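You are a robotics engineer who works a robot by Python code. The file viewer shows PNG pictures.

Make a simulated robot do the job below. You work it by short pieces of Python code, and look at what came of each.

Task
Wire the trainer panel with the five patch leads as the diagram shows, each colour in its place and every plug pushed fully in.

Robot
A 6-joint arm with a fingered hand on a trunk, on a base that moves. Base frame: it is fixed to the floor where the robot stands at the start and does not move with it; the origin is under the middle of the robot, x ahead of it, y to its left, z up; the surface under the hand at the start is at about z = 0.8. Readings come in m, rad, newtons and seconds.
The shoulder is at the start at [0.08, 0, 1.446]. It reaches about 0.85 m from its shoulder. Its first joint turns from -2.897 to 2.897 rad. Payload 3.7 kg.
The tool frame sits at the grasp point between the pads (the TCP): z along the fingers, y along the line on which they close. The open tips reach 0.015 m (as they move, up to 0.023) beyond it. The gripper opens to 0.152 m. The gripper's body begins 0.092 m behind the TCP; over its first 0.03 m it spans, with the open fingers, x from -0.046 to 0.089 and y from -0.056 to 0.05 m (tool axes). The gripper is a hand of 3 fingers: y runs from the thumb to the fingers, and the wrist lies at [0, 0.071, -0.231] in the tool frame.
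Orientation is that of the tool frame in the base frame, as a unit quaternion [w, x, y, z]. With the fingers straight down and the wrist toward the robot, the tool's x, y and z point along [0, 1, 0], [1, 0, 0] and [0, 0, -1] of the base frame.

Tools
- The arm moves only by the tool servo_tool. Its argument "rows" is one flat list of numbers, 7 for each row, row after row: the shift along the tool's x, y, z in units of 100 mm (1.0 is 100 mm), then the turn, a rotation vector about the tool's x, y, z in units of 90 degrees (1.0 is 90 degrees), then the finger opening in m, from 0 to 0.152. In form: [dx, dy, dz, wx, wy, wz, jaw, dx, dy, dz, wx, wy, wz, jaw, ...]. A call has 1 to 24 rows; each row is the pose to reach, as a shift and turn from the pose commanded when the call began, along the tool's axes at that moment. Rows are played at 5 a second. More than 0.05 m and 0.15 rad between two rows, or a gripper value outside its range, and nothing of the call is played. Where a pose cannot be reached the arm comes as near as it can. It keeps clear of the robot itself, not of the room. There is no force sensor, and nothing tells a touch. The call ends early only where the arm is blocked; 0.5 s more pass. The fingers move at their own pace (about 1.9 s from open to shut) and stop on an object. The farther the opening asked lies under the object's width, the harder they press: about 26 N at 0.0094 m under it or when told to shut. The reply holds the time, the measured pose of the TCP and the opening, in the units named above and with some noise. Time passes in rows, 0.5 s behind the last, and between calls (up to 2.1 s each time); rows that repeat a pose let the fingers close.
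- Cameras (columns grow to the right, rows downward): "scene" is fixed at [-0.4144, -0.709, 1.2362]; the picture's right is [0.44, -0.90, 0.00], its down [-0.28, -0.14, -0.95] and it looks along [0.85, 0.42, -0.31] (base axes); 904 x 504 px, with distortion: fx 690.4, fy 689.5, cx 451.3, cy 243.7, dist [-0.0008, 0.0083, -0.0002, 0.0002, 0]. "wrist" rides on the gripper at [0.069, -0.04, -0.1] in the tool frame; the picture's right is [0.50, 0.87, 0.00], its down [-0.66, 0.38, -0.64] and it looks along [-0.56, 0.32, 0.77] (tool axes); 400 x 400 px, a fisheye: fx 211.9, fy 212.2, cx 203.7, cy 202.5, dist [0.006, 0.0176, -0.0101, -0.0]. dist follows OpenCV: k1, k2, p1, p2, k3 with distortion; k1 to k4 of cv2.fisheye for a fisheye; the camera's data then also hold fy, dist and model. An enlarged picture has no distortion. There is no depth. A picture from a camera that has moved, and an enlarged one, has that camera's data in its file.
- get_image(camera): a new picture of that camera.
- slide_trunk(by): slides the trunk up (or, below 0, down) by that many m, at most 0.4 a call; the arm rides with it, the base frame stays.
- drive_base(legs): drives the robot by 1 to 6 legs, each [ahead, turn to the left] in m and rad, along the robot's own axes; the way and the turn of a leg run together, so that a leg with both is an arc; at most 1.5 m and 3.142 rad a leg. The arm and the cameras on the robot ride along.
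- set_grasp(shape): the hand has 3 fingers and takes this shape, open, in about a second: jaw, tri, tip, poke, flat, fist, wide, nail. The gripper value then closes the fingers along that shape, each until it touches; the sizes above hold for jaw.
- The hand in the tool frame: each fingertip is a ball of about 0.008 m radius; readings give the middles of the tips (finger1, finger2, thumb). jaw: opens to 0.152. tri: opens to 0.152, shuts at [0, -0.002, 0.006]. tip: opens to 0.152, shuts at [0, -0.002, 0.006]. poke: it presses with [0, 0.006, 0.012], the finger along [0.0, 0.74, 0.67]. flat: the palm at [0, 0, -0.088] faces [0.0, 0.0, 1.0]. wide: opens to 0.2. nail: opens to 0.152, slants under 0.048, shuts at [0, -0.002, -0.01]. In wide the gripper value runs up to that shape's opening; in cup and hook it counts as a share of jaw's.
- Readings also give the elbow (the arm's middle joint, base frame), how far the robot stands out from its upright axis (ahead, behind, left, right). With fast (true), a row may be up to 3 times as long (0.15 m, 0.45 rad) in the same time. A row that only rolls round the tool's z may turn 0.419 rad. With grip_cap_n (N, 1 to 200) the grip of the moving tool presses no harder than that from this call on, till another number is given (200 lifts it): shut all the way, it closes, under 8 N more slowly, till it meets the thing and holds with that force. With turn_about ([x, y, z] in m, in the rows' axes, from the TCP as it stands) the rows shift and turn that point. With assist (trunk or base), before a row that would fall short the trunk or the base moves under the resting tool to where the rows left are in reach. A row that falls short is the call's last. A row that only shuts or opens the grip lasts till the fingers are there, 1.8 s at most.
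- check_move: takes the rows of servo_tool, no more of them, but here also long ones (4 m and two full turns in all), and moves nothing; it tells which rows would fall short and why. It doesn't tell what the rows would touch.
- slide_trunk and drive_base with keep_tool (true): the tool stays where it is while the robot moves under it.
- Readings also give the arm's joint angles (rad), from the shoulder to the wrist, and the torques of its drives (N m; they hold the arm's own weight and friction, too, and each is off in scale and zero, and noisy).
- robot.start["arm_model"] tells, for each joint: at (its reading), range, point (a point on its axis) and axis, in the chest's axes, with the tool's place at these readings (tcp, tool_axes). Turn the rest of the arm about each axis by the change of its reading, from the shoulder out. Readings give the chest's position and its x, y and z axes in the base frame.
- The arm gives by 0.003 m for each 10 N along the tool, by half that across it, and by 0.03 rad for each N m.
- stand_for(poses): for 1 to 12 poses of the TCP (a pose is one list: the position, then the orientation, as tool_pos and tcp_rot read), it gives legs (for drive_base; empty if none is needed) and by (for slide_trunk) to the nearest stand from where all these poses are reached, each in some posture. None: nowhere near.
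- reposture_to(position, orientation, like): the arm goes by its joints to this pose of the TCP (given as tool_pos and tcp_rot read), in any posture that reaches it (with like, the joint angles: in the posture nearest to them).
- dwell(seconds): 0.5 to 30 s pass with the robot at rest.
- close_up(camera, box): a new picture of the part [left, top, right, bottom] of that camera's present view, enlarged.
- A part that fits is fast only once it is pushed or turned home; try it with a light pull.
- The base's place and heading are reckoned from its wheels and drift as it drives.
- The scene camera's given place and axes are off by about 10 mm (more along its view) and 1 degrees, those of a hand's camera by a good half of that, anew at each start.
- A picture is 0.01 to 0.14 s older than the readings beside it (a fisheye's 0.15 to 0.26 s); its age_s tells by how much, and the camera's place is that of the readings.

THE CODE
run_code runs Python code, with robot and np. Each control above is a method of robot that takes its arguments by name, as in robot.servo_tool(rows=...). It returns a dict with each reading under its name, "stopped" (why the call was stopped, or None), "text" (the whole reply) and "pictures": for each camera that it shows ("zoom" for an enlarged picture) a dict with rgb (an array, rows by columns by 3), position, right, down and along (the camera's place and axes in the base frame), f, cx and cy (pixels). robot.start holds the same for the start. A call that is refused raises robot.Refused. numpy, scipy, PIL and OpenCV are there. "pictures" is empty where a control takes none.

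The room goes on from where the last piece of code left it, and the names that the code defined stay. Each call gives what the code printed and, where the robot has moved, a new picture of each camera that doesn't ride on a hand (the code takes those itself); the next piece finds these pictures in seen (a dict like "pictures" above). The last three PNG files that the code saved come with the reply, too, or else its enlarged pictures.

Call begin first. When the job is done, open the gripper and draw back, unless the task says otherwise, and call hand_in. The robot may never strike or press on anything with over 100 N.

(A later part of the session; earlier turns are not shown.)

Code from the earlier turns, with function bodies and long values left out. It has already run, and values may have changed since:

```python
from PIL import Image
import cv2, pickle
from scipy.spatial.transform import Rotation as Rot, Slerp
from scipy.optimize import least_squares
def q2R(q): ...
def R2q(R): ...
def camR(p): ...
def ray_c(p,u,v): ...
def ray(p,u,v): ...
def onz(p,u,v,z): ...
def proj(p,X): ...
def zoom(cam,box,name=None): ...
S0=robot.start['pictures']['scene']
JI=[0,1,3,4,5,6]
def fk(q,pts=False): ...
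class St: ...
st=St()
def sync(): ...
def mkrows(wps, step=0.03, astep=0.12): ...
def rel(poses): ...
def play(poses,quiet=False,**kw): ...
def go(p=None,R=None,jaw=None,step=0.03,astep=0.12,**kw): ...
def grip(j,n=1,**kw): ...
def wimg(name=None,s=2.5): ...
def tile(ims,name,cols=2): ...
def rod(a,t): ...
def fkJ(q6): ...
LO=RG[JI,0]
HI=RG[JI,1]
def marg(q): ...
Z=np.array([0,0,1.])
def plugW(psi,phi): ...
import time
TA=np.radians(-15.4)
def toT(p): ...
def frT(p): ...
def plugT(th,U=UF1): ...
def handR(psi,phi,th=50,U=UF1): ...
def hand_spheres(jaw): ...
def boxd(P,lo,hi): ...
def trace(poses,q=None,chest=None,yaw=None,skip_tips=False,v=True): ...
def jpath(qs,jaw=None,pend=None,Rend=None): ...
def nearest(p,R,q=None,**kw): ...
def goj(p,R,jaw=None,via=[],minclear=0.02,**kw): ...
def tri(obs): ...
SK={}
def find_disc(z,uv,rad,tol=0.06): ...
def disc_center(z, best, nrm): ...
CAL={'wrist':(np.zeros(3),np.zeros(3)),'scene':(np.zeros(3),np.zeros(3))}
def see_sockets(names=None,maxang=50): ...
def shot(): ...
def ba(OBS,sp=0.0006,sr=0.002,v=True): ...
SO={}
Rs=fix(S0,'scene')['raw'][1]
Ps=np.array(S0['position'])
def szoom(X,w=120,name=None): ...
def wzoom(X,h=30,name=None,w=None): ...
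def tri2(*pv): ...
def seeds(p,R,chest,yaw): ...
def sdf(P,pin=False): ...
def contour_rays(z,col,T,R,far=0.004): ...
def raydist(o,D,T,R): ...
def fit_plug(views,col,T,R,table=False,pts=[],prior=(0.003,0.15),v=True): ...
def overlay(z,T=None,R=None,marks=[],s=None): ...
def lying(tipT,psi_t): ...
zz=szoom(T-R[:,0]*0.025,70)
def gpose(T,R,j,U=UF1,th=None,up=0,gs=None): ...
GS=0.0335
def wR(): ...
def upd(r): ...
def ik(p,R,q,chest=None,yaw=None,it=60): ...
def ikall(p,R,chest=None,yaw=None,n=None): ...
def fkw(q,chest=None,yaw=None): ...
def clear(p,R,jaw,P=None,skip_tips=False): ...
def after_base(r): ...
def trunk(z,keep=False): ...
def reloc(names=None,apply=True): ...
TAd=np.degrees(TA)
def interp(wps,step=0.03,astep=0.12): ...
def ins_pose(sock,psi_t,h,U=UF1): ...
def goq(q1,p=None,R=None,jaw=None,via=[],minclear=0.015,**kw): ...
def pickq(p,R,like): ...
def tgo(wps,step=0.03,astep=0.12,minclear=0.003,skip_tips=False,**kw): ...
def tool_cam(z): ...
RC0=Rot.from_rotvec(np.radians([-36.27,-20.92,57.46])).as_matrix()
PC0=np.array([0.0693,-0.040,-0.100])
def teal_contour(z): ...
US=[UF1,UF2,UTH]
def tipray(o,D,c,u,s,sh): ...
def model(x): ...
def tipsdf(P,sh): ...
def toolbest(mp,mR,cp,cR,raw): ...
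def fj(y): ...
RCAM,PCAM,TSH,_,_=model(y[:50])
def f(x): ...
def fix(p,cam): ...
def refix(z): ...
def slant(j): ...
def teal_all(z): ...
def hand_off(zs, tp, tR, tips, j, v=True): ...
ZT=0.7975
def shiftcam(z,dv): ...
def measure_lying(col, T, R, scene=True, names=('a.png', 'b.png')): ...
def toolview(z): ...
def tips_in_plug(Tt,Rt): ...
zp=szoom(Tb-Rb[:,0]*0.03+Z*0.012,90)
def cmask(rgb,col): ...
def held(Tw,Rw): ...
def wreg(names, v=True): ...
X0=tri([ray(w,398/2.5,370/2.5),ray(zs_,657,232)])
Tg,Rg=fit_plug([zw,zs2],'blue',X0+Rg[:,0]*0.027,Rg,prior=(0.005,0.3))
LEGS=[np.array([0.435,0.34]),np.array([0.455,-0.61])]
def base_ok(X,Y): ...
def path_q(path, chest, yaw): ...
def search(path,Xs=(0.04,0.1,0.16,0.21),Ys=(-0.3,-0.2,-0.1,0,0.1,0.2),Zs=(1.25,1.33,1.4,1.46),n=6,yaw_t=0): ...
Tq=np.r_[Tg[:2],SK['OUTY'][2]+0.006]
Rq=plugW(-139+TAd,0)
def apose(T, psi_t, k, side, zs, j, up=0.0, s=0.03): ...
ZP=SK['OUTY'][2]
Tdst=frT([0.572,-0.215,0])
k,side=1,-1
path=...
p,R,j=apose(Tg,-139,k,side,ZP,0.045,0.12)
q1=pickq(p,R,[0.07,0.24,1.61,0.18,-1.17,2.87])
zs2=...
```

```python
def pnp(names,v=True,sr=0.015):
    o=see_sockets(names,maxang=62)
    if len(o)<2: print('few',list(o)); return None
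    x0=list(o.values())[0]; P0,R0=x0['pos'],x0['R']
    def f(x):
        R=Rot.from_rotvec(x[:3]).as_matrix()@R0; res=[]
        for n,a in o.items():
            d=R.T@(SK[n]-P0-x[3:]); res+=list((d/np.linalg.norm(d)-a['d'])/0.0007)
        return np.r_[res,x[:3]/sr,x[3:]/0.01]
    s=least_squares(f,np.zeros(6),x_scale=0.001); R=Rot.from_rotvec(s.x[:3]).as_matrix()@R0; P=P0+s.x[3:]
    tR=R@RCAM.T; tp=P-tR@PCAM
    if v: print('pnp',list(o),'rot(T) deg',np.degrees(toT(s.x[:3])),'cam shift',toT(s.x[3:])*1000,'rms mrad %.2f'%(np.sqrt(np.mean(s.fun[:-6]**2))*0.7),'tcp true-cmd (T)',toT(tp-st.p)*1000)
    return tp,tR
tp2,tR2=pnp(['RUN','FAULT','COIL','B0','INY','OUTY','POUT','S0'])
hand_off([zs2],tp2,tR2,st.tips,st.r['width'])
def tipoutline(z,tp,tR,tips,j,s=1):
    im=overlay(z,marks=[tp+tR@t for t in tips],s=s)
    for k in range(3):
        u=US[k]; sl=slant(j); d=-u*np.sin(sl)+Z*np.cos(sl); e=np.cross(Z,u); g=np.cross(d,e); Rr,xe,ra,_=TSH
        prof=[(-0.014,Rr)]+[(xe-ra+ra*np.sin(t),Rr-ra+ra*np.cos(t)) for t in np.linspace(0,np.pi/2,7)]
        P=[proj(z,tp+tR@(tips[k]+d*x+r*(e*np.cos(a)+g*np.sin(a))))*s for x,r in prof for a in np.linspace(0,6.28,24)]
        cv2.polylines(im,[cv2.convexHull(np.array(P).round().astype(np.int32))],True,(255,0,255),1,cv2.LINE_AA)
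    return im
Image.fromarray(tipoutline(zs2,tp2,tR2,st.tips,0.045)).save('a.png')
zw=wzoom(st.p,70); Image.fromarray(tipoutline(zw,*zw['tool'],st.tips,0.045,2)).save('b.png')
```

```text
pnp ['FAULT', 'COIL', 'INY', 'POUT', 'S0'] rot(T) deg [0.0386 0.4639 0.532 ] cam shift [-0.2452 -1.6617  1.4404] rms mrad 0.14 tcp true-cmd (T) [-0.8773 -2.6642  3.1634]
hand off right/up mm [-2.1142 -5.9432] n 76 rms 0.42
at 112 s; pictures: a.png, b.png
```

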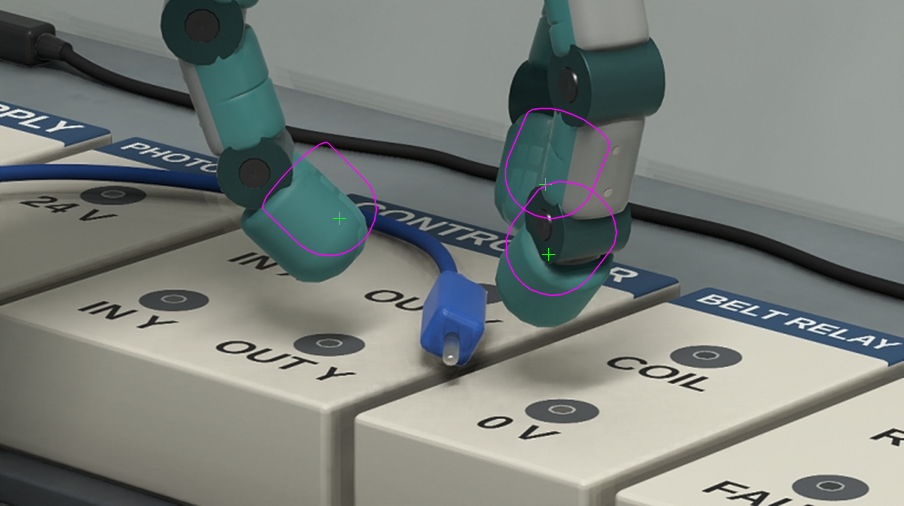

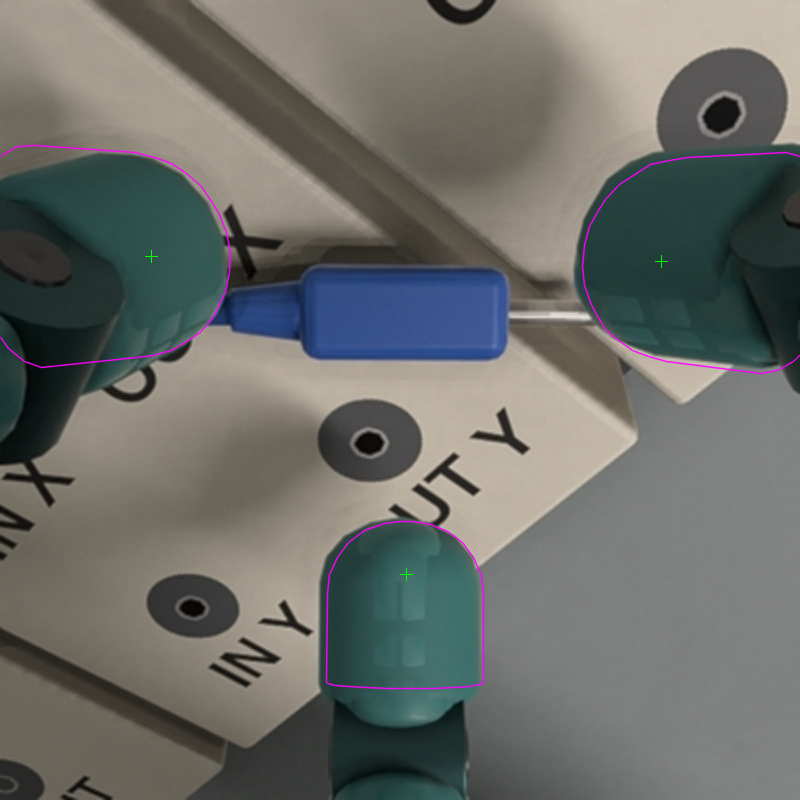

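```python
CD=[]
def calshot(names):
    r_=pnp(names)
    if r_ is None: return
    tp,tR=r_; w=fix(wimg(),'wrist'); tips=st.tips.copy(); t0,R0=w['tool']
    zw=[wzoom(t0+R0@t,30,w=w) for t in tips]; zs=szoom(tp+tR@[0,0,0],70+st.r['width']*600)
    CD.append(dict(j=st.r['width'],tips=tips,camP=tp+tR@PCAM,camR=tR@RCAM,zw=zw,zs=zs,cp=st.p.copy(),cR=st.R.copy(),mp=st.mp.copy(),mR=st.mR.copy(),best=(t0,R0)))
NMS=['RUN','FAULT','COIL','B0','INY','INX','OUTY','POUT','S0']
go(st.p+Z*0.06); calshot(NMS)
grip(0.02,2); calshot(NMS)
grip(0.09,2); calshot(NMS)
if tgo([(st.p+frT([-0.03,-0.0,0.0]),handR(-60+TAd,0,45),0.03)]): grip(0.03,1); calshot(NMS)
if tgo([(st.p+frT([-0.01,0.0,0.0]),handR(-5+TAd,0,45),0.03)]): calshot(NMS)
tile([d['zs']['rgb'] for d in CD[:4]],'a.png')
```

```text
t 113.0 pos [ 0.663  -0.1926  0.937 ] err mm [-0.0989 -0.7648  2.9278] deg [-0.1618  0.0063 -0.2271] w 0.0456 q [ 0.068  0.243  1.576  0.176 -1.143  2.869]
pnp ['FAULT', 'COIL', 'B0', 'INY', 'OUTY', 'POUT', 'S0'] rot(T) deg [0.0469 0.2086 0.0841] cam shift [-1.1733 -2.0192 -2.5633] rms mrad 0.11 tcp true-cmd (T) [-1.71   -2.6524 -0.3335]
t 114.5 pos [ 0.6631 -0.1927  0.9366] err mm [ 0.0009 -0.8649  2.5278] deg [-0.0777  0.0841 -0.2271] w 0.0189 q [ 0.068  0.244  1.573  0.176 -1.143  2.869]
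pnp ['FAULT', 'COIL', 'B0', 'OUTY', 'POUT', 'S0'] rot(T) deg [0.0169 0.2497 0.1224] cam shift [-0.8822 -1.3841 -0.4801] rms mrad 0.14 tcp true-cmd (T) [-1.4374 -2.0872  1.4885]
t 115.9 pos [ 0.6631 -0.1927  0.9366] err mm [ 0.0009 -0.8649  2.5278] deg [-0.0777  0.0841 -0.2271] w 0.0902 q [ 0.068  0.244  1.573  0.176 -1.143  2.869]
pnp ['FAULT', 'COIL', 'B0', 'INY', 'INX', 'OUTY', 'POUT', 'S0'] rot(T) deg [0.0161 0.3048 0.1218] cam shift [-0.7556 -1.3892 -0.5289] rms mrad 0.12 tcp true-cmd (T) [-1.4046 -2.0933  1.4844]
trace: err 0.0000 marg 0.21 dq 0.08 clear (0.0724, 'panel', 6) qend [-0.25  0.02  1.7  -0.18 -1.05  2.14]
t 118.3 pos [ 0.634  -0.1851  0.938 ] err mm [-0.1641 -1.1853  3.9278] deg [-0.2332 -0.0936 -0.1945] w 0.0295 q [-0.257  0.019  1.705 -0.188 -1.058  2.15 ]
t 118.6 pos [ 0.6341 -0.1853  0.9376] err mm [-0.0644 -1.3855  3.5278] deg [-0.1164  0.1282 -0.2234] w 0.0295 q [-0.257  0.021  1.705 -0.187 -1.058  2.15 ]
pnp ['RUN', 'FAULT', 'COIL', 'INX'] rot(T) deg [-0.1996 -0.2197 -0.0084] cam shift [-2.2646  2.6686  0.2401] rms mrad 0.12 tcp true-cmd (T) [-2.1554  1.2945  2.4577]
trace: err 0.0000 marg 0.55 dq 0.20 clear (0.0727, 'panel', 6) qend [ 0.23 -0.08  1.81  0.64 -1.46  0.68]
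t 120.6 pos [ 0.6239 -0.1814  0.9367] err mm [-0.6174 -0.2248  2.6278] deg [ 0.1495 -0.2655  0.221 ] w 0.0295 q [ 0.23  -0.082  1.813  0.648 -1.461  0.675]
pnp ['RUN', 'COIL', 'B0', 'INY', 'INX', 'OUTY', 'POUT'] rot(T) deg [-0.2272 -0.0876 -2.207 ] cam shift [ 0.139   4.9542 -0.0406] rms mrad 0.08 tcp true-cmd (T) [-2.4476  2.4571  1.9344]
at 121 s; pictures: scene, a.png
```

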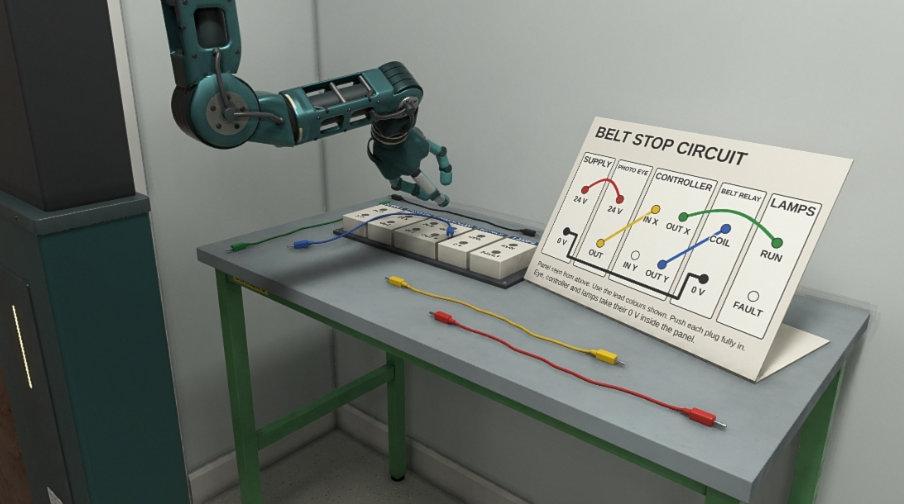

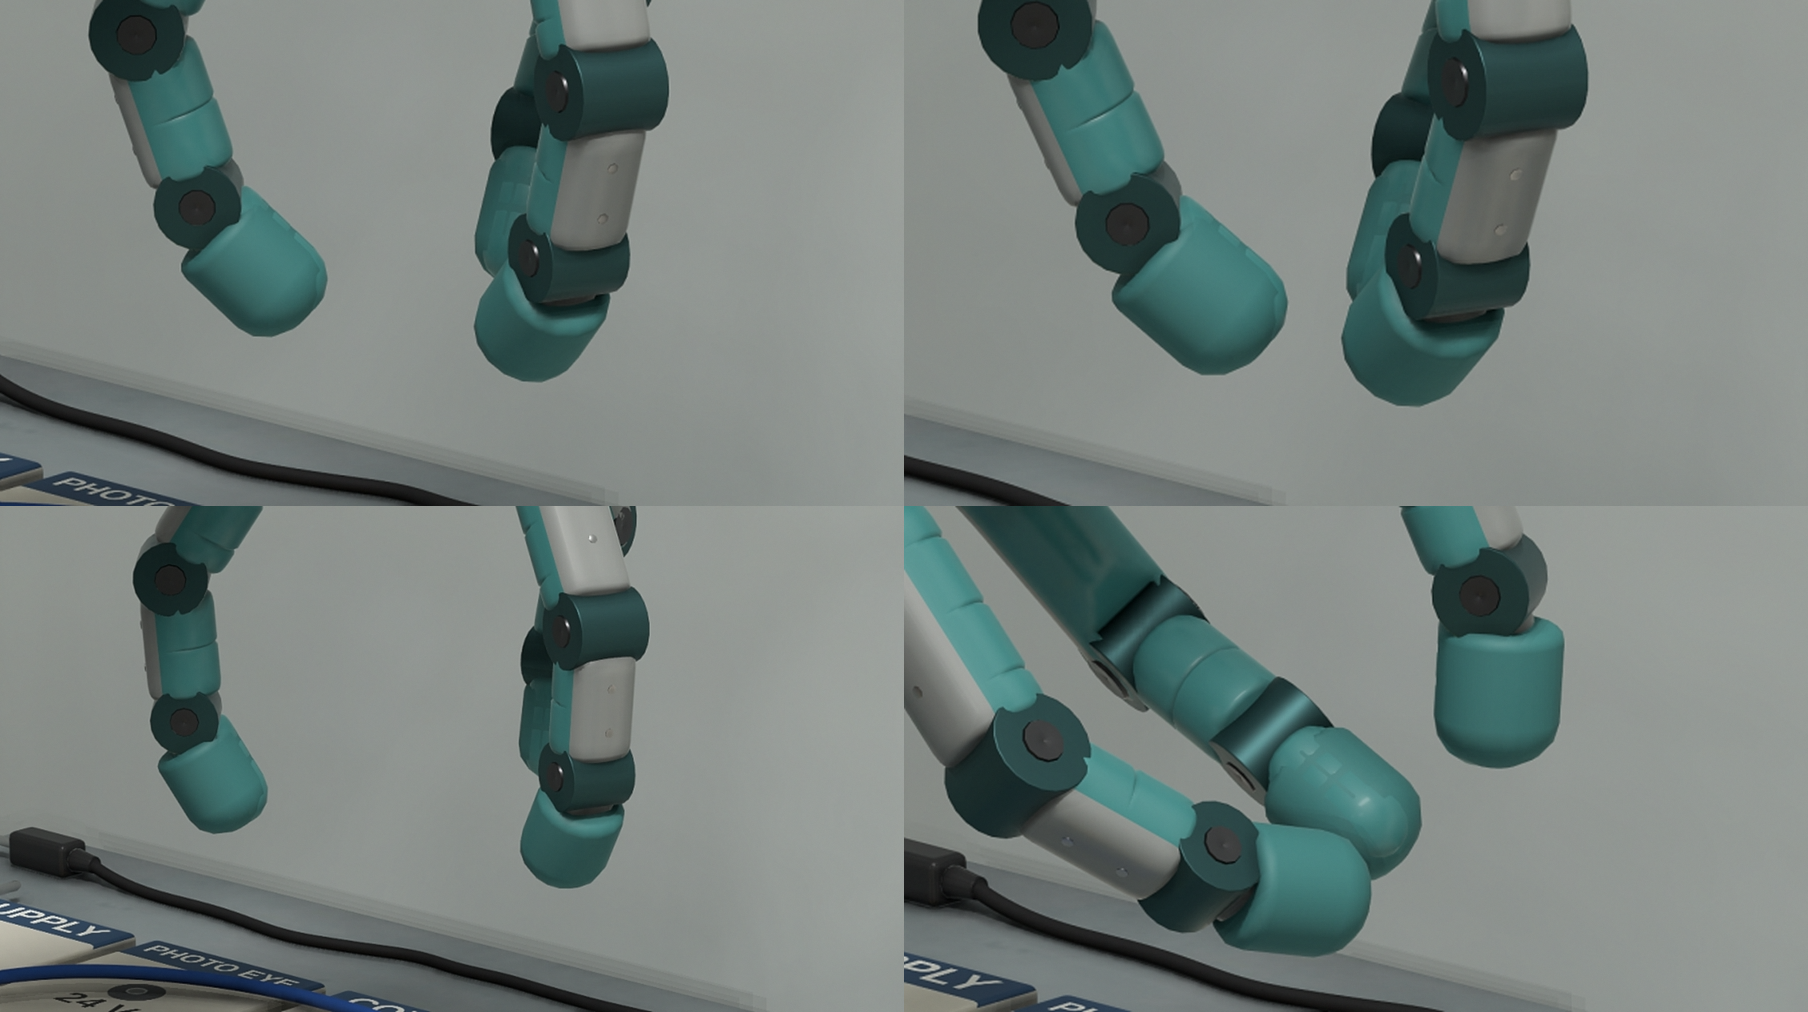

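```python
def rest(s=0.5): upd(robot.dwell(seconds=s))
CD=CD[1:4]; OB2=[]
def calshot2(names):
    rest(1.0); o=see_sockets(names,maxang=60); w=fix(wimg(),'wrist'); tips=st.tips.copy(); t0,R0=w['tool']
    zw=[wzoom(t0+R0@t,30,w=w) for t in tips]; zs=szoom(t0,70+st.r['width']*600)
    OB2.append(dict(o=o,j=st.r['width'],tips=tips,zw=zw,zs=zs,cp=st.p.copy(),cR=st.R.copy(),mp=st.mp.copy(),mR=st.mR.copy(),best=(t0,R0),q=st.q[JI].copy()))
    print(list(o),'meas-cmd',(st.mp-st.p)*1000)
NMS=['RUN','FAULT','COIL','B0','INY','INX','OUTY','POUT','S0','S24']
calshot2(NMS)
for p,R,j in [(frT([0.62,0.08,0.93]),handR(25+TAd,0,45),0.05),(frT([0.66,0.10,0.95]),handR(-30+TAd,0,30),0.07),(frT([0.66,-0.03,0.92]),handR(-80+TAd,0,30),0.03),(frT([0.68,0.0,0.92]),handR(-105+TAd,60,52),0.02),(frT([0.68,0.05,0.92]),handR(-105+TAd,90,52),0.04)]:
    if tgo([(p,R,j)],minclear=0.03): calshot2(NMS)
tile([d['zs']['rgb'] for d in OB2[:6]],'a.png')
```

```text
['RUN', 'COIL', 'B0', 'INY', 'INX', 'OUTY', 'POUT'] meas-cmd [-0.6171 -0.0248  2.5278]
trace: err 0.0000 marg 0.29 dq 0.08 clear (0.0651, 'panel', 6) qend [ 0.14 -0.06  1.77  0.7  -1.72  0.34]
t 123.0 pos [ 0.6171 -0.0871  0.9309] err mm [-1.8338  0.3804  0.9   ] deg [-0.208  -0.1189  0.1076] w 0.0496 q [ 0.133 -0.063  1.777  0.698 -1.71   0.339]
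['RUN', 'COIL', 'INY', 'INX', 'POUT', 'S0', 'S24'] meas-cmd [-2.2345 -0.0189  0.8   ]
trace: err 0.0000 marg 0.35 dq 0.15 clear (0.0636, 'panel', 6) qend [-0.26  0.09  1.79  0.33 -1.37  1.7 ]
t 126.4 pos [ 0.6635 -0.0778  0.9511] err mm [0.6061 1.0471 1.1   ] deg [ 0.1613  0.0514 -0.1422] w 0.0693 q [-0.271  0.091  1.787  0.326 -1.368  1.705]
['FAULT', 'B0', 'INY', 'INX', 'OUTY', 'S0', 'S24'] meas-cmd [0.306  0.9476 1.1   ]
trace: err 0.0000 marg 0.59 dq 0.09 clear (0.0601, 'panel', 6) qend [-0.11  0.13  1.62 -0.08 -1.15  2.41]
t 129.4 pos [ 0.628  -0.2025  0.9215] err mm [-0.37    1.7358  1.5   ] deg [ 0.327  -0.3478  0.0511] w 0.0306 q [-0.115  0.133  1.621 -0.077 -1.154  2.412]
['RUN', 'FAULT', 'COIL', 'B0', 'INX'] meas-cmd [0.7289 1.0341 0.9   ]
trace: err 0.0000 marg 0.29 dq 0.07 clear (0.0615, 'panel', 6) qend [ 0.15  0.19  1.56  0.41 -1.09  2.71]
t 132.2 pos [ 0.656  -0.1794  0.9221] err mm [0.4182 1.1795 2.1   ] deg [0.1341 0.041  0.0724] w 0.0204 q [ 0.141  0.195  1.56   0.41  -1.089  2.721]
['FAULT', 'COIL', 'B0', 'INX', 'OUTY', 'S0'] meas-cmd [0.3185 1.3796 2.2   ]
trace: err 0.0000 marg 0.32 dq 0.15 clear (0.049, 'panel', 0) qend [ 0.3   0.16  1.37  1.1  -0.99  2.43]
t 134.7 pos [ 0.6688 -0.1327  0.9213] err mm [-0.0853 -0.3455  1.3   ] deg [-0.0401 -0.1162  0.1816] w 0.0413 q [ 0.297  0.161  1.365  1.1   -0.988  2.424]
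['INY', 'INX', 'OUTY', 'POUT'] meas-cmd [ 0.1142 -0.6459  1.5   ]
at 136 s; pictures: scene, a.png
```

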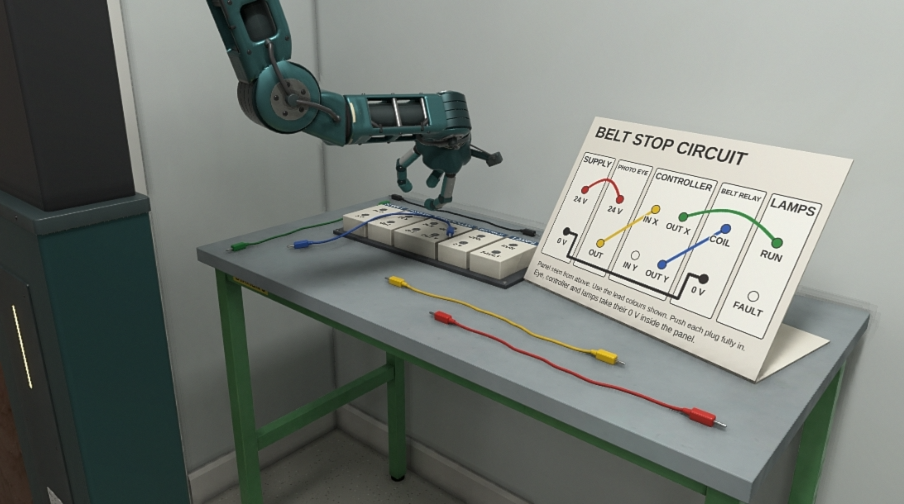

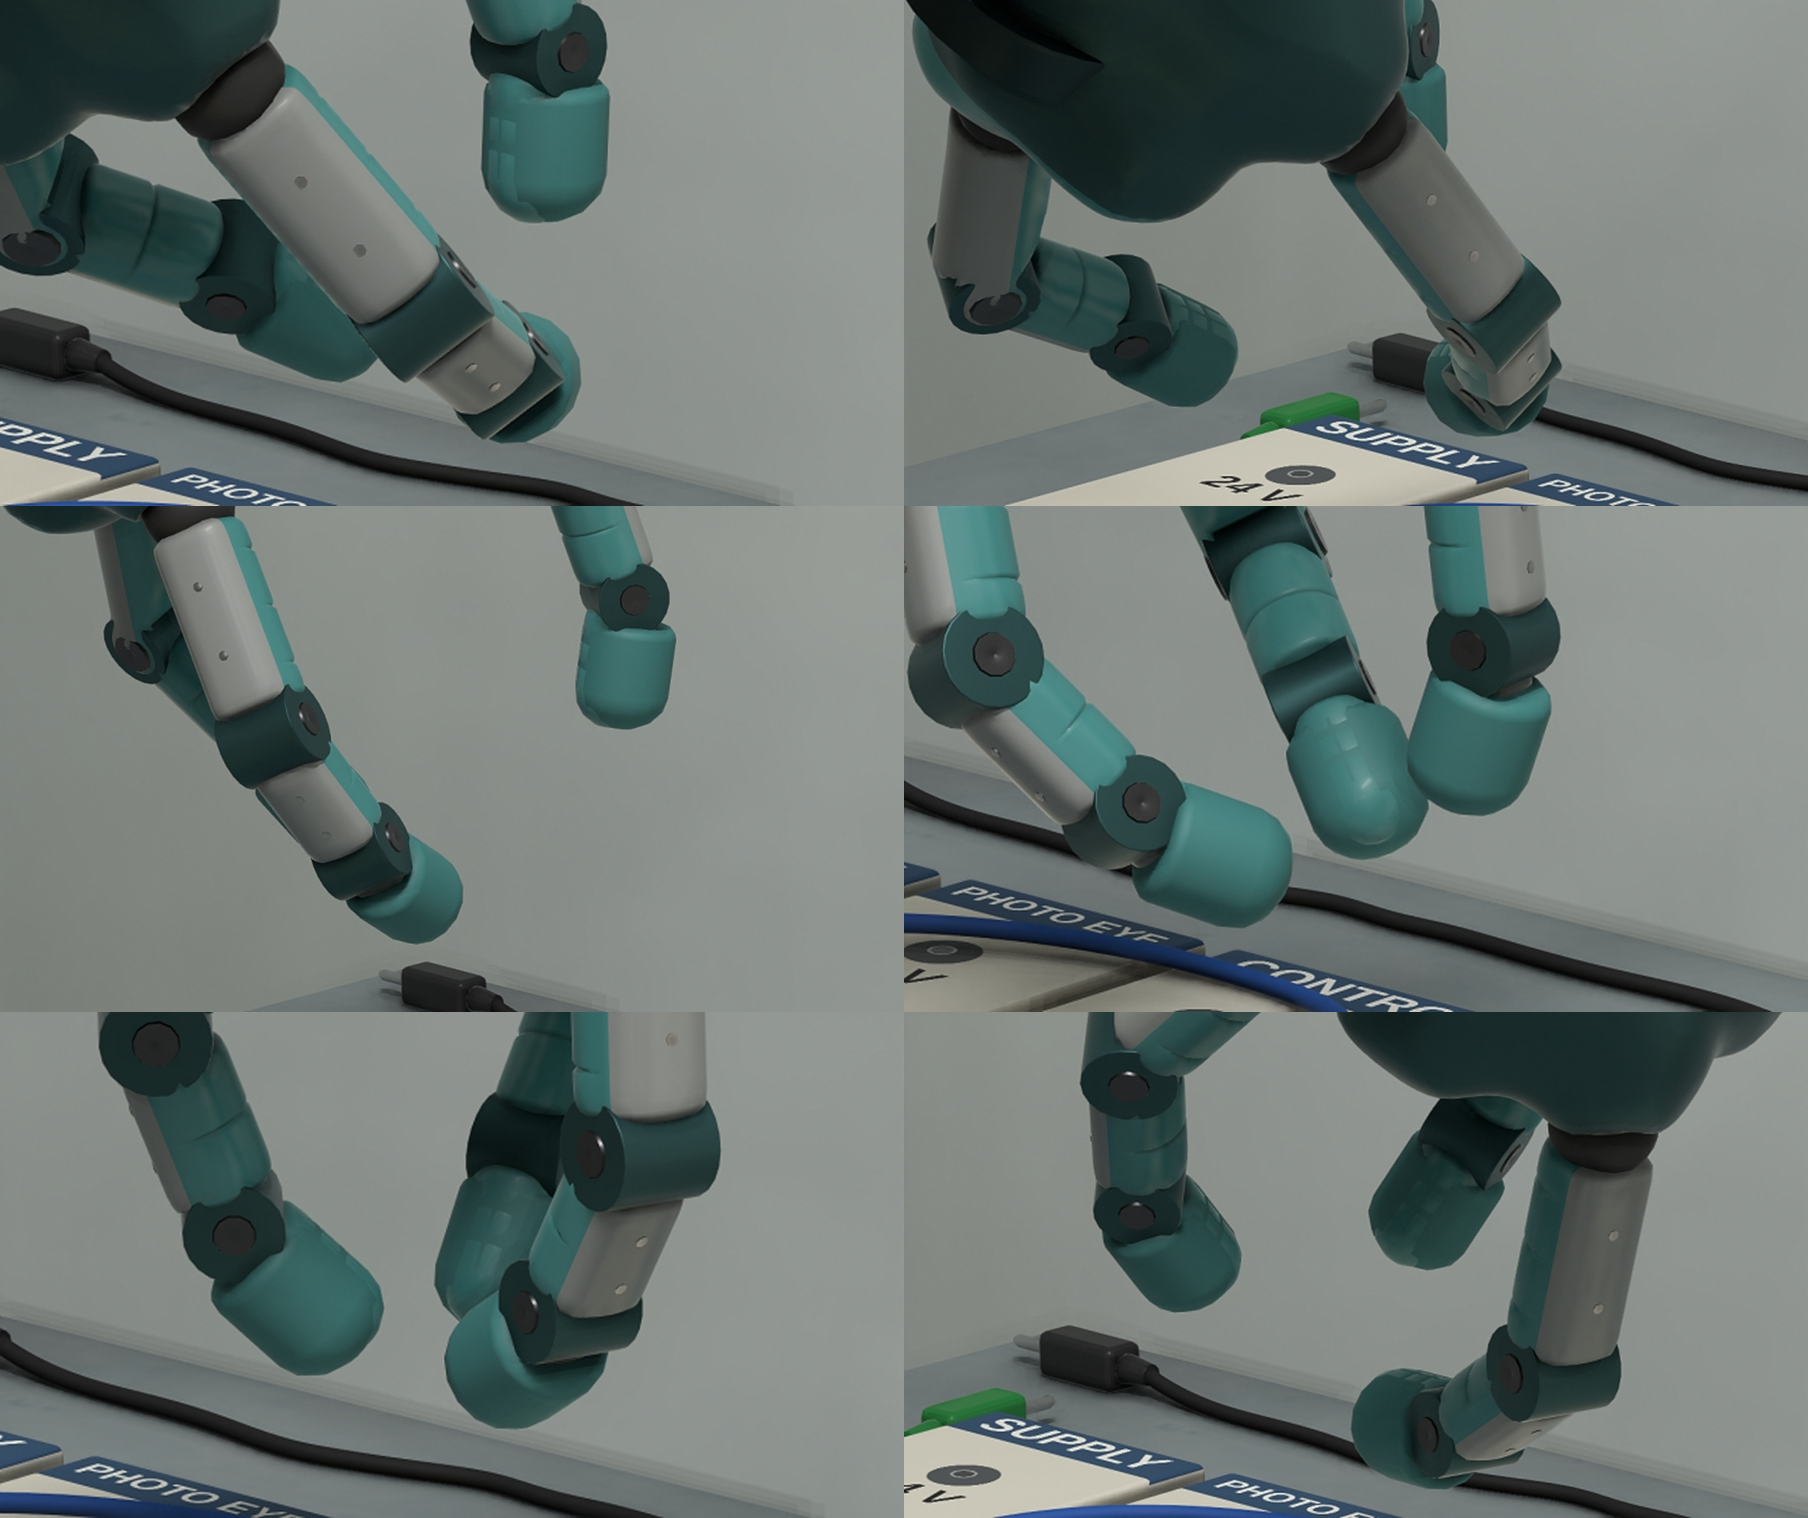

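```python
def contour_cam(z,st_=4):
    h=cv2.cvtColor(cv2.GaussianBlur(z['rgb'],(0,0),0.7),cv2.COLOR_RGB2HSV).astype(int)
    m=((h[...,0]>=76)&(h[...,0]<=99)&(h[...,1]>55)).astype(np.uint8); m=cv2.morphologyEx(m,cv2.MORPH_OPEN,np.ones((3,3),np.uint8))
    cs,_=cv2.findContours(m,cv2.RETR_EXTERNAL,cv2.CHAIN_APPROX_NONE); c=np.vstack([c[:,0] for c in cs if len(c)>60])
    c=c[(c[:,0]>1)&(c[:,1]>1)&(c[:,0]<m.shape[1]-2)&(c[:,1]<m.shape[0]-2)][::st_].astype(float)
    D=np.c_[(c[:,0]-z['cx'])/z['f'],(c[:,1]-z['cy'])/z['f'],np.ones(len(c))]; return D/np.linalg.norm(D,axis=1,keepdims=True)
TT=np.linspace(-0.02,0.02,51)
def tipray2(o,D,c,u,s,sh):
    Rr,xe,ra,og=sh; d=-u*np.sin(s)+Z*np.cos(s); e=np.cross(Z,u); g=u*np.cos(s)+Z*np.sin(s); F=np.stack([d,e,g],1); c=c+g*og
    t=D@(c-o); P=(o+D[:,None,:]*(t[:,None]+TT)[...,None]-c)@F
    a=P[...,0]-(xe-ra); b=np.hypot(P[...,1],P[...,2])-(Rr-ra); S=np.hypot(np.maximum(a,0),np.maximum(b,0))+np.minimum(np.maximum(a,b),0)-ra
    S=np.maximum(S,-0.016-P[...,0]); i=S.argmin(1); k=np.arange(len(D)); return S[k,i],P[k,i,0]
for d in OB2: d['cw']=[contour_cam(z,7) for z in d['zw']]; d['cs']=contour_cam(d['zs'],5)
SK0={n:v.copy() for n,v in SK.items()}; SC=np.mean(list(SK0.values()),0); nv=len(OB2)
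def unp(y):
    Rc=RC0@Rot.from_rotvec(y[:3]).as_matrix(); o=PC0+RC0@y[3:6]
    S={n:SC+y[6:9]+(1+y[10])*rod(Z,y[9])@(SK0[n]-SC) for n in SK0}
    Rsc=Rs@Rot.from_rotvec(y[11:14]).as_matrix(); Psc=Ps+Rs@y[14:17]
    return Rc,o,S,Rsc,Psc,y[17:21],y[21:23],y[23:].reshape(nv,6)
def tool_of(d,pv): return d['best'][0]+(d['mp']-d['cp'])/3*1.0+pv[3:],Rot.from_rotvec(pv[:3]).as_matrix()@d['best'][1]
y=np.r_[CAL['wrist'][0],0,0.004,0.002,np.zeros(5),CAL['scene'][0],CAL['scene'][1],0.0102,0.008,0.009,0.0,np.radians([55,-250]),np.zeros(nv*6)]
for far in (0.006,0.003,0.0015,0.0008):
    Rc,o,S,Rsc,Psc,sh,sl,pv=unp(y); use=[]
    for i,d in enumerate(OB2):
        tp,tR=tool_of(d,pv[i]); s_=sl[0]+sl[1]*d['j']
        for k in range(3):
            s,px=tipray2(o,d['cw'][k]@Rc.T,d['tips'][k],US[k],s_,sh); use.append((i,k,0,d['cw'][k][(np.abs(s)<far)&(px>-0.007)]))
        SS=[tipray2(tR.T@(Psc-tp),d['cs']@Rsc.T@tR,d['tips'][k],US[k],s_,sh) for k in range(3)]; mn=np.argmin([a for a,b in SS],0)
        for k in range(3): use.append((i,k,1,d['cs'][(np.abs(SS[k][0])<far)&(SS[k][1]>-0.007)&(mn==k)]))
    def f(y,parts=False):
        Rc,o,S,Rsc,Psc,sh,sl,pv=unp(y); r1=[];r2=[];r3=[]; TL=[tool_of(d,pv[i]) for i,d in enumerate(OB2)]
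        for i,k,c,D in use:
            if not len(D): continue
            d=OB2[i]; tp,tR=TL[i]; s_=sl[0]+sl[1]*d['j']
            r1.append((tipray2(tR.T@(Psc-tp),D@Rsc.T@tR,d['tips'][k],US[k],s_,sh) if c else tipray2(o,D@Rc.T,d['tips'][k],US[k],s_,sh))[0]/0.0012)
        for i,d in enumerate(OB2):
            tp,tR=TL[i]
            for n,a in d['o'].items():
                e=(tR@Rc).T@(S[n]-tp-tR@o); r2+=list((e/np.linalg.norm(e)-a['d'])/0.0004)
        for n,dd in SO.items():
            e=Rsc.T@(S[n]-Psc); r3+=list((e/np.linalg.norm(e)-dd)/0.0001)
        r4=np.r_[(pv[:,:3]/0.002).ravel(),(pv[:,3:]/0.0007).ravel(),(y[10]+0.004)/0.002,y[11:14]/0.015,y[14:17]/0.02,(sh-[0.01,0.008,0.009,0])/0.002]
        r1=np.concatenate(r1)
        if parts: return [np.sqrt(np.mean(np.square(r))) for r in (r1*1.2,r2,r3,r4)]
        return np.r_[r1,r2,r3,r4]
    s=least_squares(f,y,x_scale=np.r_[[0.001]*21,0.05,1,[0.001]*(nv*6)],max_nfev=10,loss='soft_l1'); y=s.x; print(far,f(y,True),sum(len(u[3]) for u in use if u[2]),sum(len(u[3]) for u in use if not u[2]))
Rc,o,S,Rsc,Psc,sh,sl,pv=unp(y)
print('rv',np.degrees(y[:3]),'t',y[3:6]*1000,'panel',y[6:9]*1000,np.degrees(y[9]),y[10],'scene',np.degrees(y[11:14]),y[14:17]*1000,'shape',sh*1000,np.degrees(sl))
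print(np.c_[np.degrees(pv[:,:3]),pv[:,3:]*1000]); print(np.sqrt(np.diag(np.linalg.inv(s.jac.T@s.jac)))[:21]*1000)
```

```text
0.006 [np.float64(1.5294641451009046), np.float64(0.8747357154536779), np.float64(0.5450168842440218), np.float64(0.6365864002043632)] 729 1012
0.003 [np.float64(0.6927585485526985), np.float64(0.3932586081986137), np.float64(0.621316143762831), np.float64(0.5868074404232967)] 643 1079
0.0015 [np.float64(0.47599105183336804), np.float64(0.4004473471904337), np.float64(0.639767218177658), np.float64(0.6033643807778768)] 605 1075
0.0008 [np.float64(0.3698860097182834), np.float64(0.4109310383783899), np.float64(0.6335493679473454), np.float64(0.5702690689743349)] 553 979
rv [ 0.1321  0.5567 -0.1652] t [-0.0586  4.3158  5.6003] panel [ 2.4057 -1.8512  2.3232] -0.20550284241871516 -0.00416783833293881 scene [-0.914   0.6409 -0.2464] [  3.195   -4.6743 -10.096 ] shape [10.5624  7.6311  8.7794  2.4392] [  58.3817 -370.0796]
[[-0.0176  0.0123  0.0125  0.5484  0.3863 -0.0555]
 [-0.0549  0.055   0.0215  0.1251 -0.0274 -0.5429]
 [ 0.086  -0.0205 -0.0581  0.1694  0.1055 -0.095 ]
 [-0.0028 -0.2129 -0.0036 -0.8146  0.3387  0.7651]
 [-0.0286 -0.0411  0.0394  0.139  -0.5924  0.2508]
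 [ 0.0219 -0.084   0.011  -0.3582 -0.2805 -0.1894]]
[1.172  1.1666 1.2981 0.1685 0.3267 0.3795 0.3995 0.3389 0.5462 1.4751 1.8801 1.0734 1.5779 0.9046 2.042  1.4265 2.6363 0.0583 0.353  0.3427 0.3437]
at 136 s; pictures: none, as the robot has not moved
```

```python
RCo,PCo=RCAM.copy(),PCAM.copy()
RCAM,PCAM=Rc,o; SK.update(S); CAL['scene']=(y[11:14].copy(),y[14:17].copy()); S1=fix(S0,'scene'); TSH=sh.copy(); SL=sl.copy(); ycal=y.copy()
def slant(j): return SL[0]+SL[1]*min(j,0.1)
tipray=tipray2
ZP=SK['S0'][2]; ZT=ZP-0.0424; PANEL=[[0.628,-0.177,0.7],[0.778,0.253,ZP+0.001]]
for n in SK: print(n,toT(SK[n]))
sync(); st.p=st.p-0*Z
def tipoutline(z,tp,tR,tips,j,s=1):
    im=overlay(z,marks=[tp+tR@t for t in tips],s=s)
    for k in range(3):
        u=US[k]; sl=slant(j); d=-u*np.sin(sl)+Z*np.cos(sl); e=np.cross(Z,u); g=u*np.cos(sl)+Z*np.sin(sl); Rr,xe,ra,og=TSH
        prof=[(-0.014,Rr)]+[(xe-ra+ra*np.sin(t),Rr-ra+ra*np.cos(t)) for t in np.linspace(0,np.pi/2,7)]
        P=[proj(z,tp+tR@(tips[k]+g*og+d*x+r*(e*np.cos(a)+g*np.sin(a))))*s for x,r in prof for a in np.linspace(0,6.28,24)]
        cv2.polylines(im,[cv2.convexHull(np.array(P).round().astype(np.int32))],True,(255,0,255),1,cv2.LINE_AA)
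    return im
# old contact state
tips_c=np.array([[19.8,10.6,5.8],[-19.7,11.1,6.1],[0.2,-21.9,5.8]])/1000; inplug=np.array([[-13.546,1.4884,28.5421],[-34.6253,-18.24,1.5784],[-33.6599,20.2759,2.4104]])/1000
Rr_,_=Rot.align_vectors(tips_c-tips_c.mean(0),inplug-inplug.mean(0)); Rr_=Rr_.as_matrix(); Cold=tips_c.mean(0)+Rr_@(np.array([-0.028,0,0])-inplug.mean(0))
dnew=RCAM@RCo.T@(Cold-PCo); dnew/=np.linalg.norm(dnew)
zc_=refix(zp); Tq,Rq=lying([0.568,-0.231],-88.7); Tq,Rq=fit_plug([refix(zz)],'blue',Tq,Rq,table=True); Cq=Tq-Rq[:,0]*0.028
tR=Rq@Rr_.T
for L in (0.130,0.134,0.138,0.142):
    tp=Cq-tR@(PCAM+dnew*L); off,d=hand_off([zc_],tp,tR,tips_c,0.03); print(L,((tp+tips_c@tR.T-Tq)@Rq*1000).ravel())
```

```text
S24 [0.7225 0.2046 0.8419]
S0 [0.6725 0.2042 0.8419]
P24 [0.7231 0.1317 0.8419]
POUT [0.673  0.1313 0.8419]
INX [0.7236 0.0637 0.8419]
INY [0.6736 0.0634 0.8419]
OUTX [0.724  0.0156 0.8419]
OUTY [0.6739 0.0153 0.8419]
COIL [ 0.7246 -0.0525  0.8419]
B0 [ 0.6744 -0.0528  0.8419]
RUN [ 0.7251 -0.1258  0.8419]
FAULT [ 0.6749 -0.1259  0.8419]
fit n [142] rms mm 0.21 tip(T) [ 0.5705 -0.2285  0.8055] psi_t -88.9 a [-0.2475 -0.9689  0.    ]
hand off right/up mm [-0.1762  7.7822] n 117 rms 0.22
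0.13 [-11.9392  -1.9364  24.0642 -33.0185 -21.6648  -2.8996 -32.0531  16.8512  -2.0676]
hand off right/up mm [0.0883 3.9567] n 117 rms 0.23
0.134 [-13.6676  -0.0298  27.1264 -34.7469 -19.7582   0.1627 -33.7815  18.7577   0.9947]
hand off right/up mm [0.3515 0.1202] n 117 rms 0.22
0.138 [-15.396    1.8768  30.1887 -36.4753 -17.8516   3.225  -35.5099  20.6643   4.057 ]
hand off right/up mm [ 0.6092 -3.7203] n 118 rms 0.23
0.142 [-17.1244   3.7834  33.251  -38.2037 -15.945    6.2873 -37.2383  22.5709   7.1193]
at 136 s; pictures: none, as the robot has not moved
```

```python
GS=0.032; GN=0.0037
def apose(T,psi_t,k,side,zs,j,up=0.0,s=0.029):
    Rp=plugW(psi_t+TAd,0); a,l=Rp[:,0],Rp[:,1]; u=US[k]
    R=np.stack([side*l,np.cross(-Z,side*l),-Z],1)@np.stack([u,np.cross(Z,u),Z],1).T
    C=np.array(T)-a*s; p=C-side*l*0.004; p[2]=zs+0.016+up; return p,R,j
def regz(z,tp,tR):
    q=dict(z); q['position']=tp+tR@PCAM; q['right'],q['down'],q['along']=(tR@RCAM).T; return q
def anchor(tp,tR):
    # make the commanded pose equal the true pose as seen on the sockets
    print('anchor shift(T) mm',toT(tp-st.p)*1000,'deg',np.degrees(Rot.from_matrix(tR@st.R.T).as_rotvec())); st.p=tp.copy(); st.R=tR.copy()
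Tg=Tg+[0.0024,-0.0018,0.0023]
k,side=1,-1
tgo([apose(Tg,-139,k,side,ZP,0.045,0.05),apose(Tg,-139,k,side,ZP,0.045,0.02)]); rest()
tp,tR=pnp(['RUN','FAULT','COIL','INY','OUTY','POUT','S0']); anchor(tp,tR)
zw=regz(wzoom(Tg-Rg[:,0]*0.025,45),tp,tR); zs2=szoom(Tg-Rg[:,0]*0.025+Z*0.012,100)
Rg2=Rg@rod([1,0,0],-0.6); Tg,Rg=fit_plug([zw,zs2],'blue',Tg,Rg2,prior=(0.002,0.3)); print(Rg.T@Z)
Image.fromarray(overlay(zw,Tg,Rg)).save('a.png'); Image.fromarray(tipoutline(zs2,tp,tR,st.tips,0.045)).save('b.png')
```

```text
trace: err 0.0000 marg 0.16 dq 0.16 clear (0.021, 'panel', 0) qend [ 0.08  0.25  1.35  0.21 -0.93  2.81]
t 137.6 pos [ 0.6659 -0.1932  0.8783] err mm [1.302  0.8627 0.4046] deg [ 0.33    0.1491 -0.2271] w 0.0453 q [ 0.072  0.251  1.342  0.208 -0.927  2.819]
pnp ['FAULT', 'COIL', 'INY', 'POUT', 'S0'] rot(T) deg [-0.0231  0.5129 -0.0411] cam shift [ 1.1082 -0.2986 -0.6189] rms mrad 0.14 tcp true-cmd (T) [0.1692 0.0916 0.7347]
anchor shift(T) mm [0.1692 0.0916 0.7347] deg [ 0.3245  0.5839 -0.2345]
fit n [238, 36] rms mm 0.20 tip(T) [ 0.6676 -0.0267  0.8498] psi_t -140.1 a [-0.91   -0.4142 -0.0198]
[-0.0198 -0.4903  0.8713]
at 138 s; pictures: scene, a.png, b.png
```

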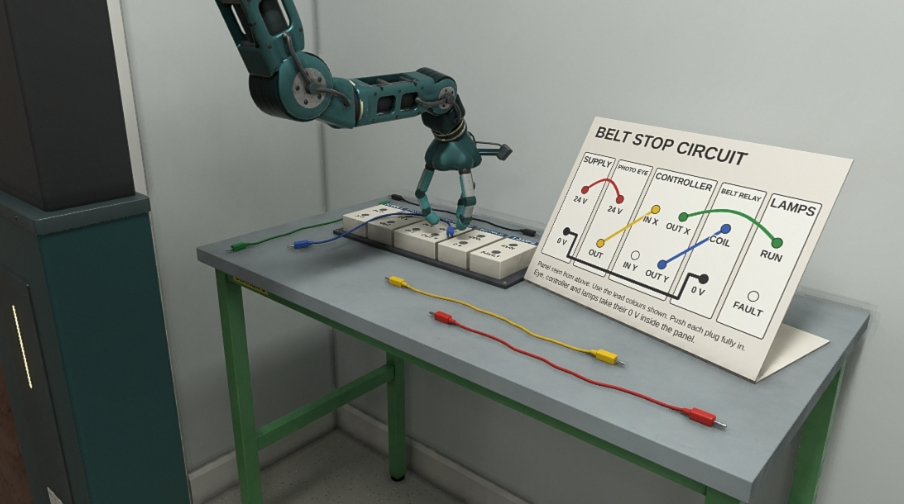

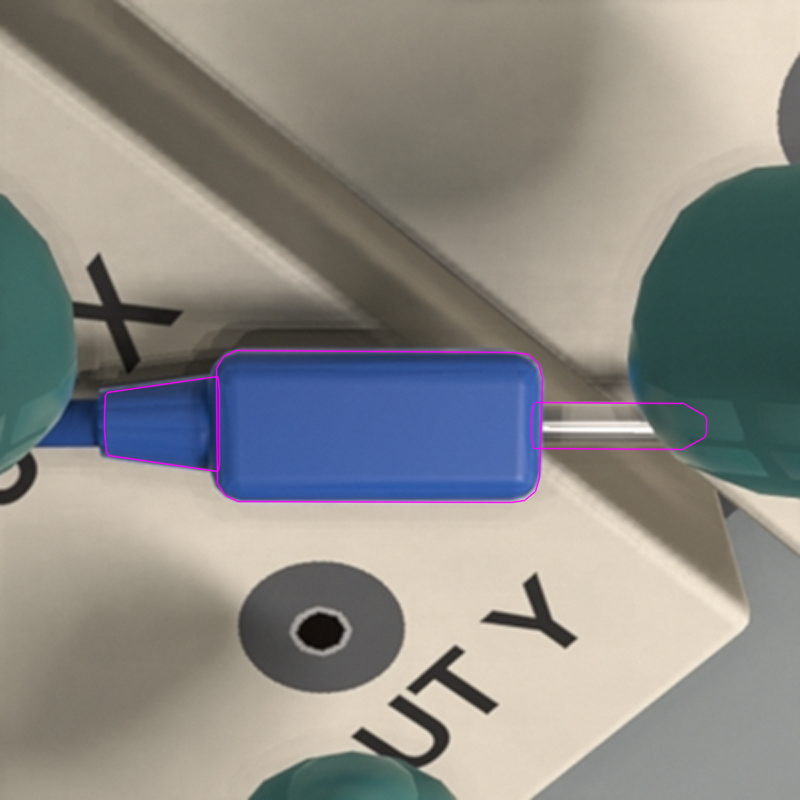

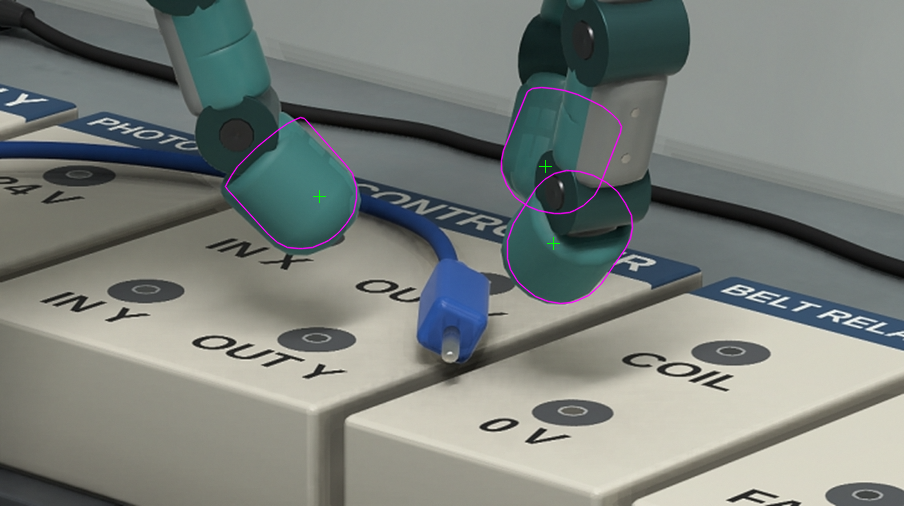

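```python
go(*apose(Tg,-140,k,side,ZP,0.04,0.0005),step=0.008)
grip(0.0,3,grip_cap_n=6); print(st.tips.ravel()*1000)
a1=szoom(Tg-Rg[:,0]*0.025+Z*0.012,100)
go(st.p+Z*0.03,step=0.008); print(st.tips.ravel()*1000); rest(); print(st.tips.ravel()*1000,st.r['width'])
a2=szoom(st.p,100); tile([a1['rgb'],a2['rgb']],'a.png'); zw=wzoom(st.p+st.R@[0,0,0.008],45); Image.fromarray(overlay(zw)).save('b.png')
```

```text
t 139.2 pos [ 0.6644 -0.1939  0.8586] err mm [-0.1888  0.6546  0.2046] deg [-0.5011 -0.3004  0.203 ] w 0.0403 q [ 0.065  0.255  1.26   0.201 -0.836  2.815]
t 141.1 pos [ 0.6645 -0.1947  0.8585] err mm [-0.0901 -0.1455  0.1046] deg [-0.4163 -0.2234  0.203 ] w 0.0137 q [ 0.066  0.253  1.264  0.202 -0.838  2.813]
[  8.9   5.1   4.6 -14.5   9.1   6.6   0.2 -13.5   5.1]
t 142.4 pos [ 0.6626 -0.1928  0.8868] err mm [-1.9871  1.7575 -1.5954] deg [-0.5011 -0.3004  0.203 ] w 0.0147 q [ 0.063  0.239  1.395  0.182 -0.953  2.847]
[ 10.4   5.2   5.6 -14.5   9.1   6.6   0.2 -13.5   5.1]
[ 10.4   5.2   5.6 -14.5   9.1   6.6   0.2 -13.5   5.1] 0.0138
at 143 s; pictures: scene, a.png, b.png
```

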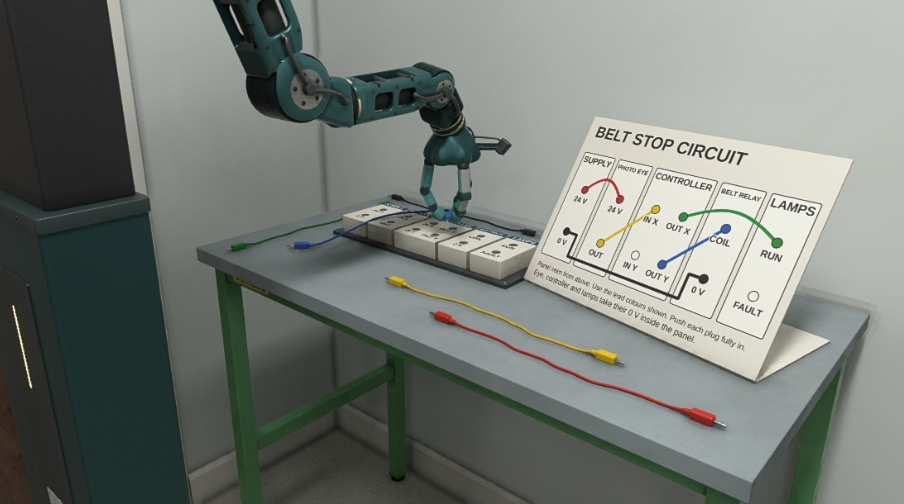

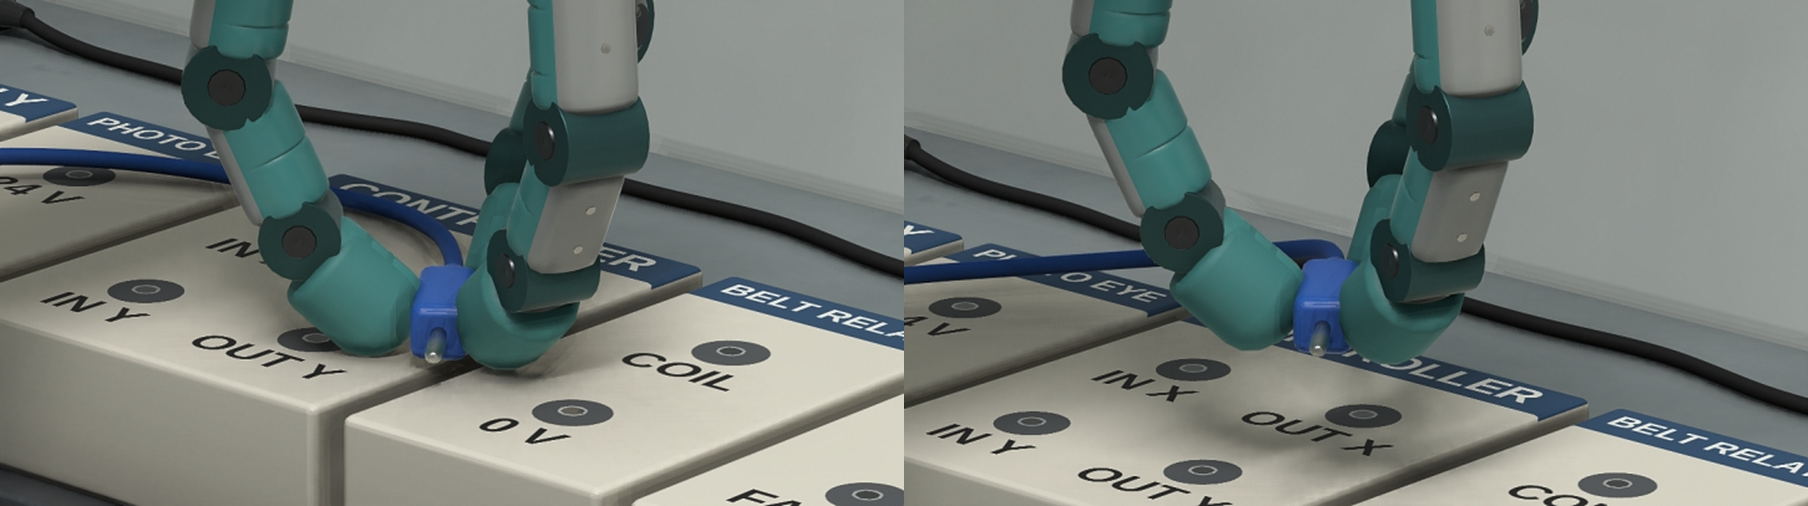

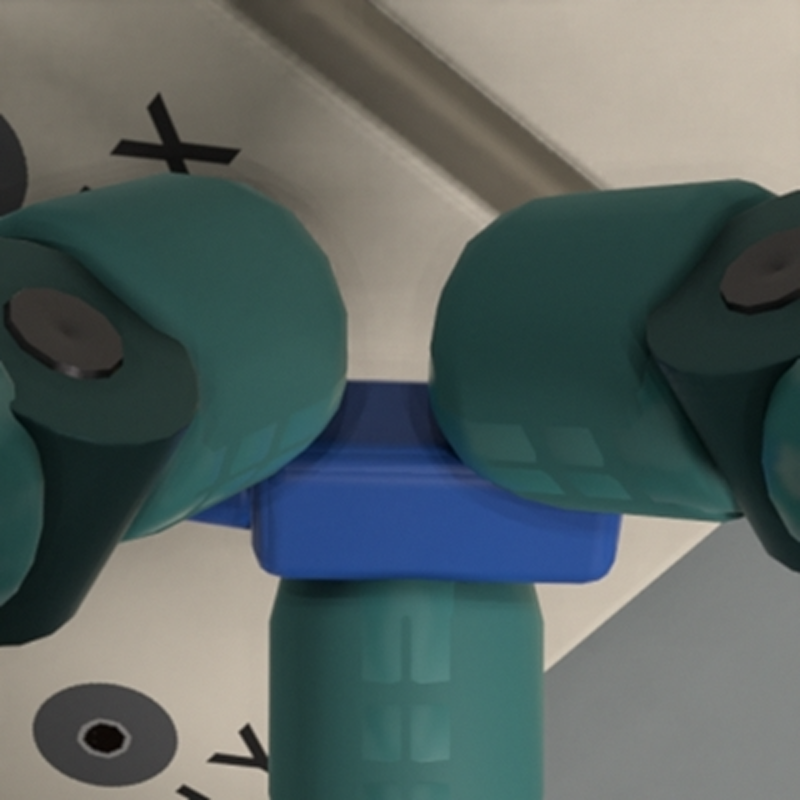

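```python
Tdst=frT([0.575,-0.205,0])
tgo([apose(frT([0.58,-0.10,0]),-110,k,side,ZP,0.0,0.03),apose(Tdst,-85,k,side,ZP,0.0,0.0),apose(Tdst,-85,k,side,ZT,0.0,0.008)],step=0.02,astep=0.08); print(st.tips.ravel()*1000)
go(*apose(Tdst,-85,k,side,ZT,0.0,0.0008),step=0.005)
grip(0.03,1); go(st.p+Z*0.05,step=0.01); rest()
w=fix(wimg('c.png'),'wrist'); zs_=szoom(frT([0.56,0.0,0.81]),330,'b.png')
```

```text
trace: err 0.0000 marg 0.29 dq 0.13 clear (0.01, 'table', 0) qend [ 0.68  0.32  1.03  0.67 -1.55  1.25]
t 146.4 pos [ 0.5081 -0.3212  0.8224] err mm [-1.0079  1.3694 -1.0954] deg [-0.4131 -0.4581 -0.0391] w 0.013 q [ 0.677  0.305  1.044  0.679 -1.541  1.241]
[  9.5   4.4   4.7 -14.5   9.1   6.6   0.  -14.3   6. ]
t 147.3 pos [ 0.5084 -0.3208  0.8173] err mm [-0.7073  1.7689  1.0046] deg [-0.4131 -0.4581 -0.0391] w 0.0137 q [ 0.677  0.318  1.     0.679 -1.517  1.22 ]
t 148.8 pos [ 0.5089 -0.3208  0.8161] err mm [-0.2073  1.7681 -0.1954] deg [-0.4131 -0.4581 -0.0391] w 0.0322 q [ 0.677  0.316  1.     0.679 -1.515  1.22 ]
t 150.4 pos [ 0.5086 -0.3214  0.8644] err mm [-0.5082  1.1686 -1.8954] deg [-0.4131 -0.4581 -0.0391] w 0.0312 q [ 0.677  0.271  1.262  0.682 -1.682  1.356]
at 151 s; pictures: scene, c.png, b.png
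```

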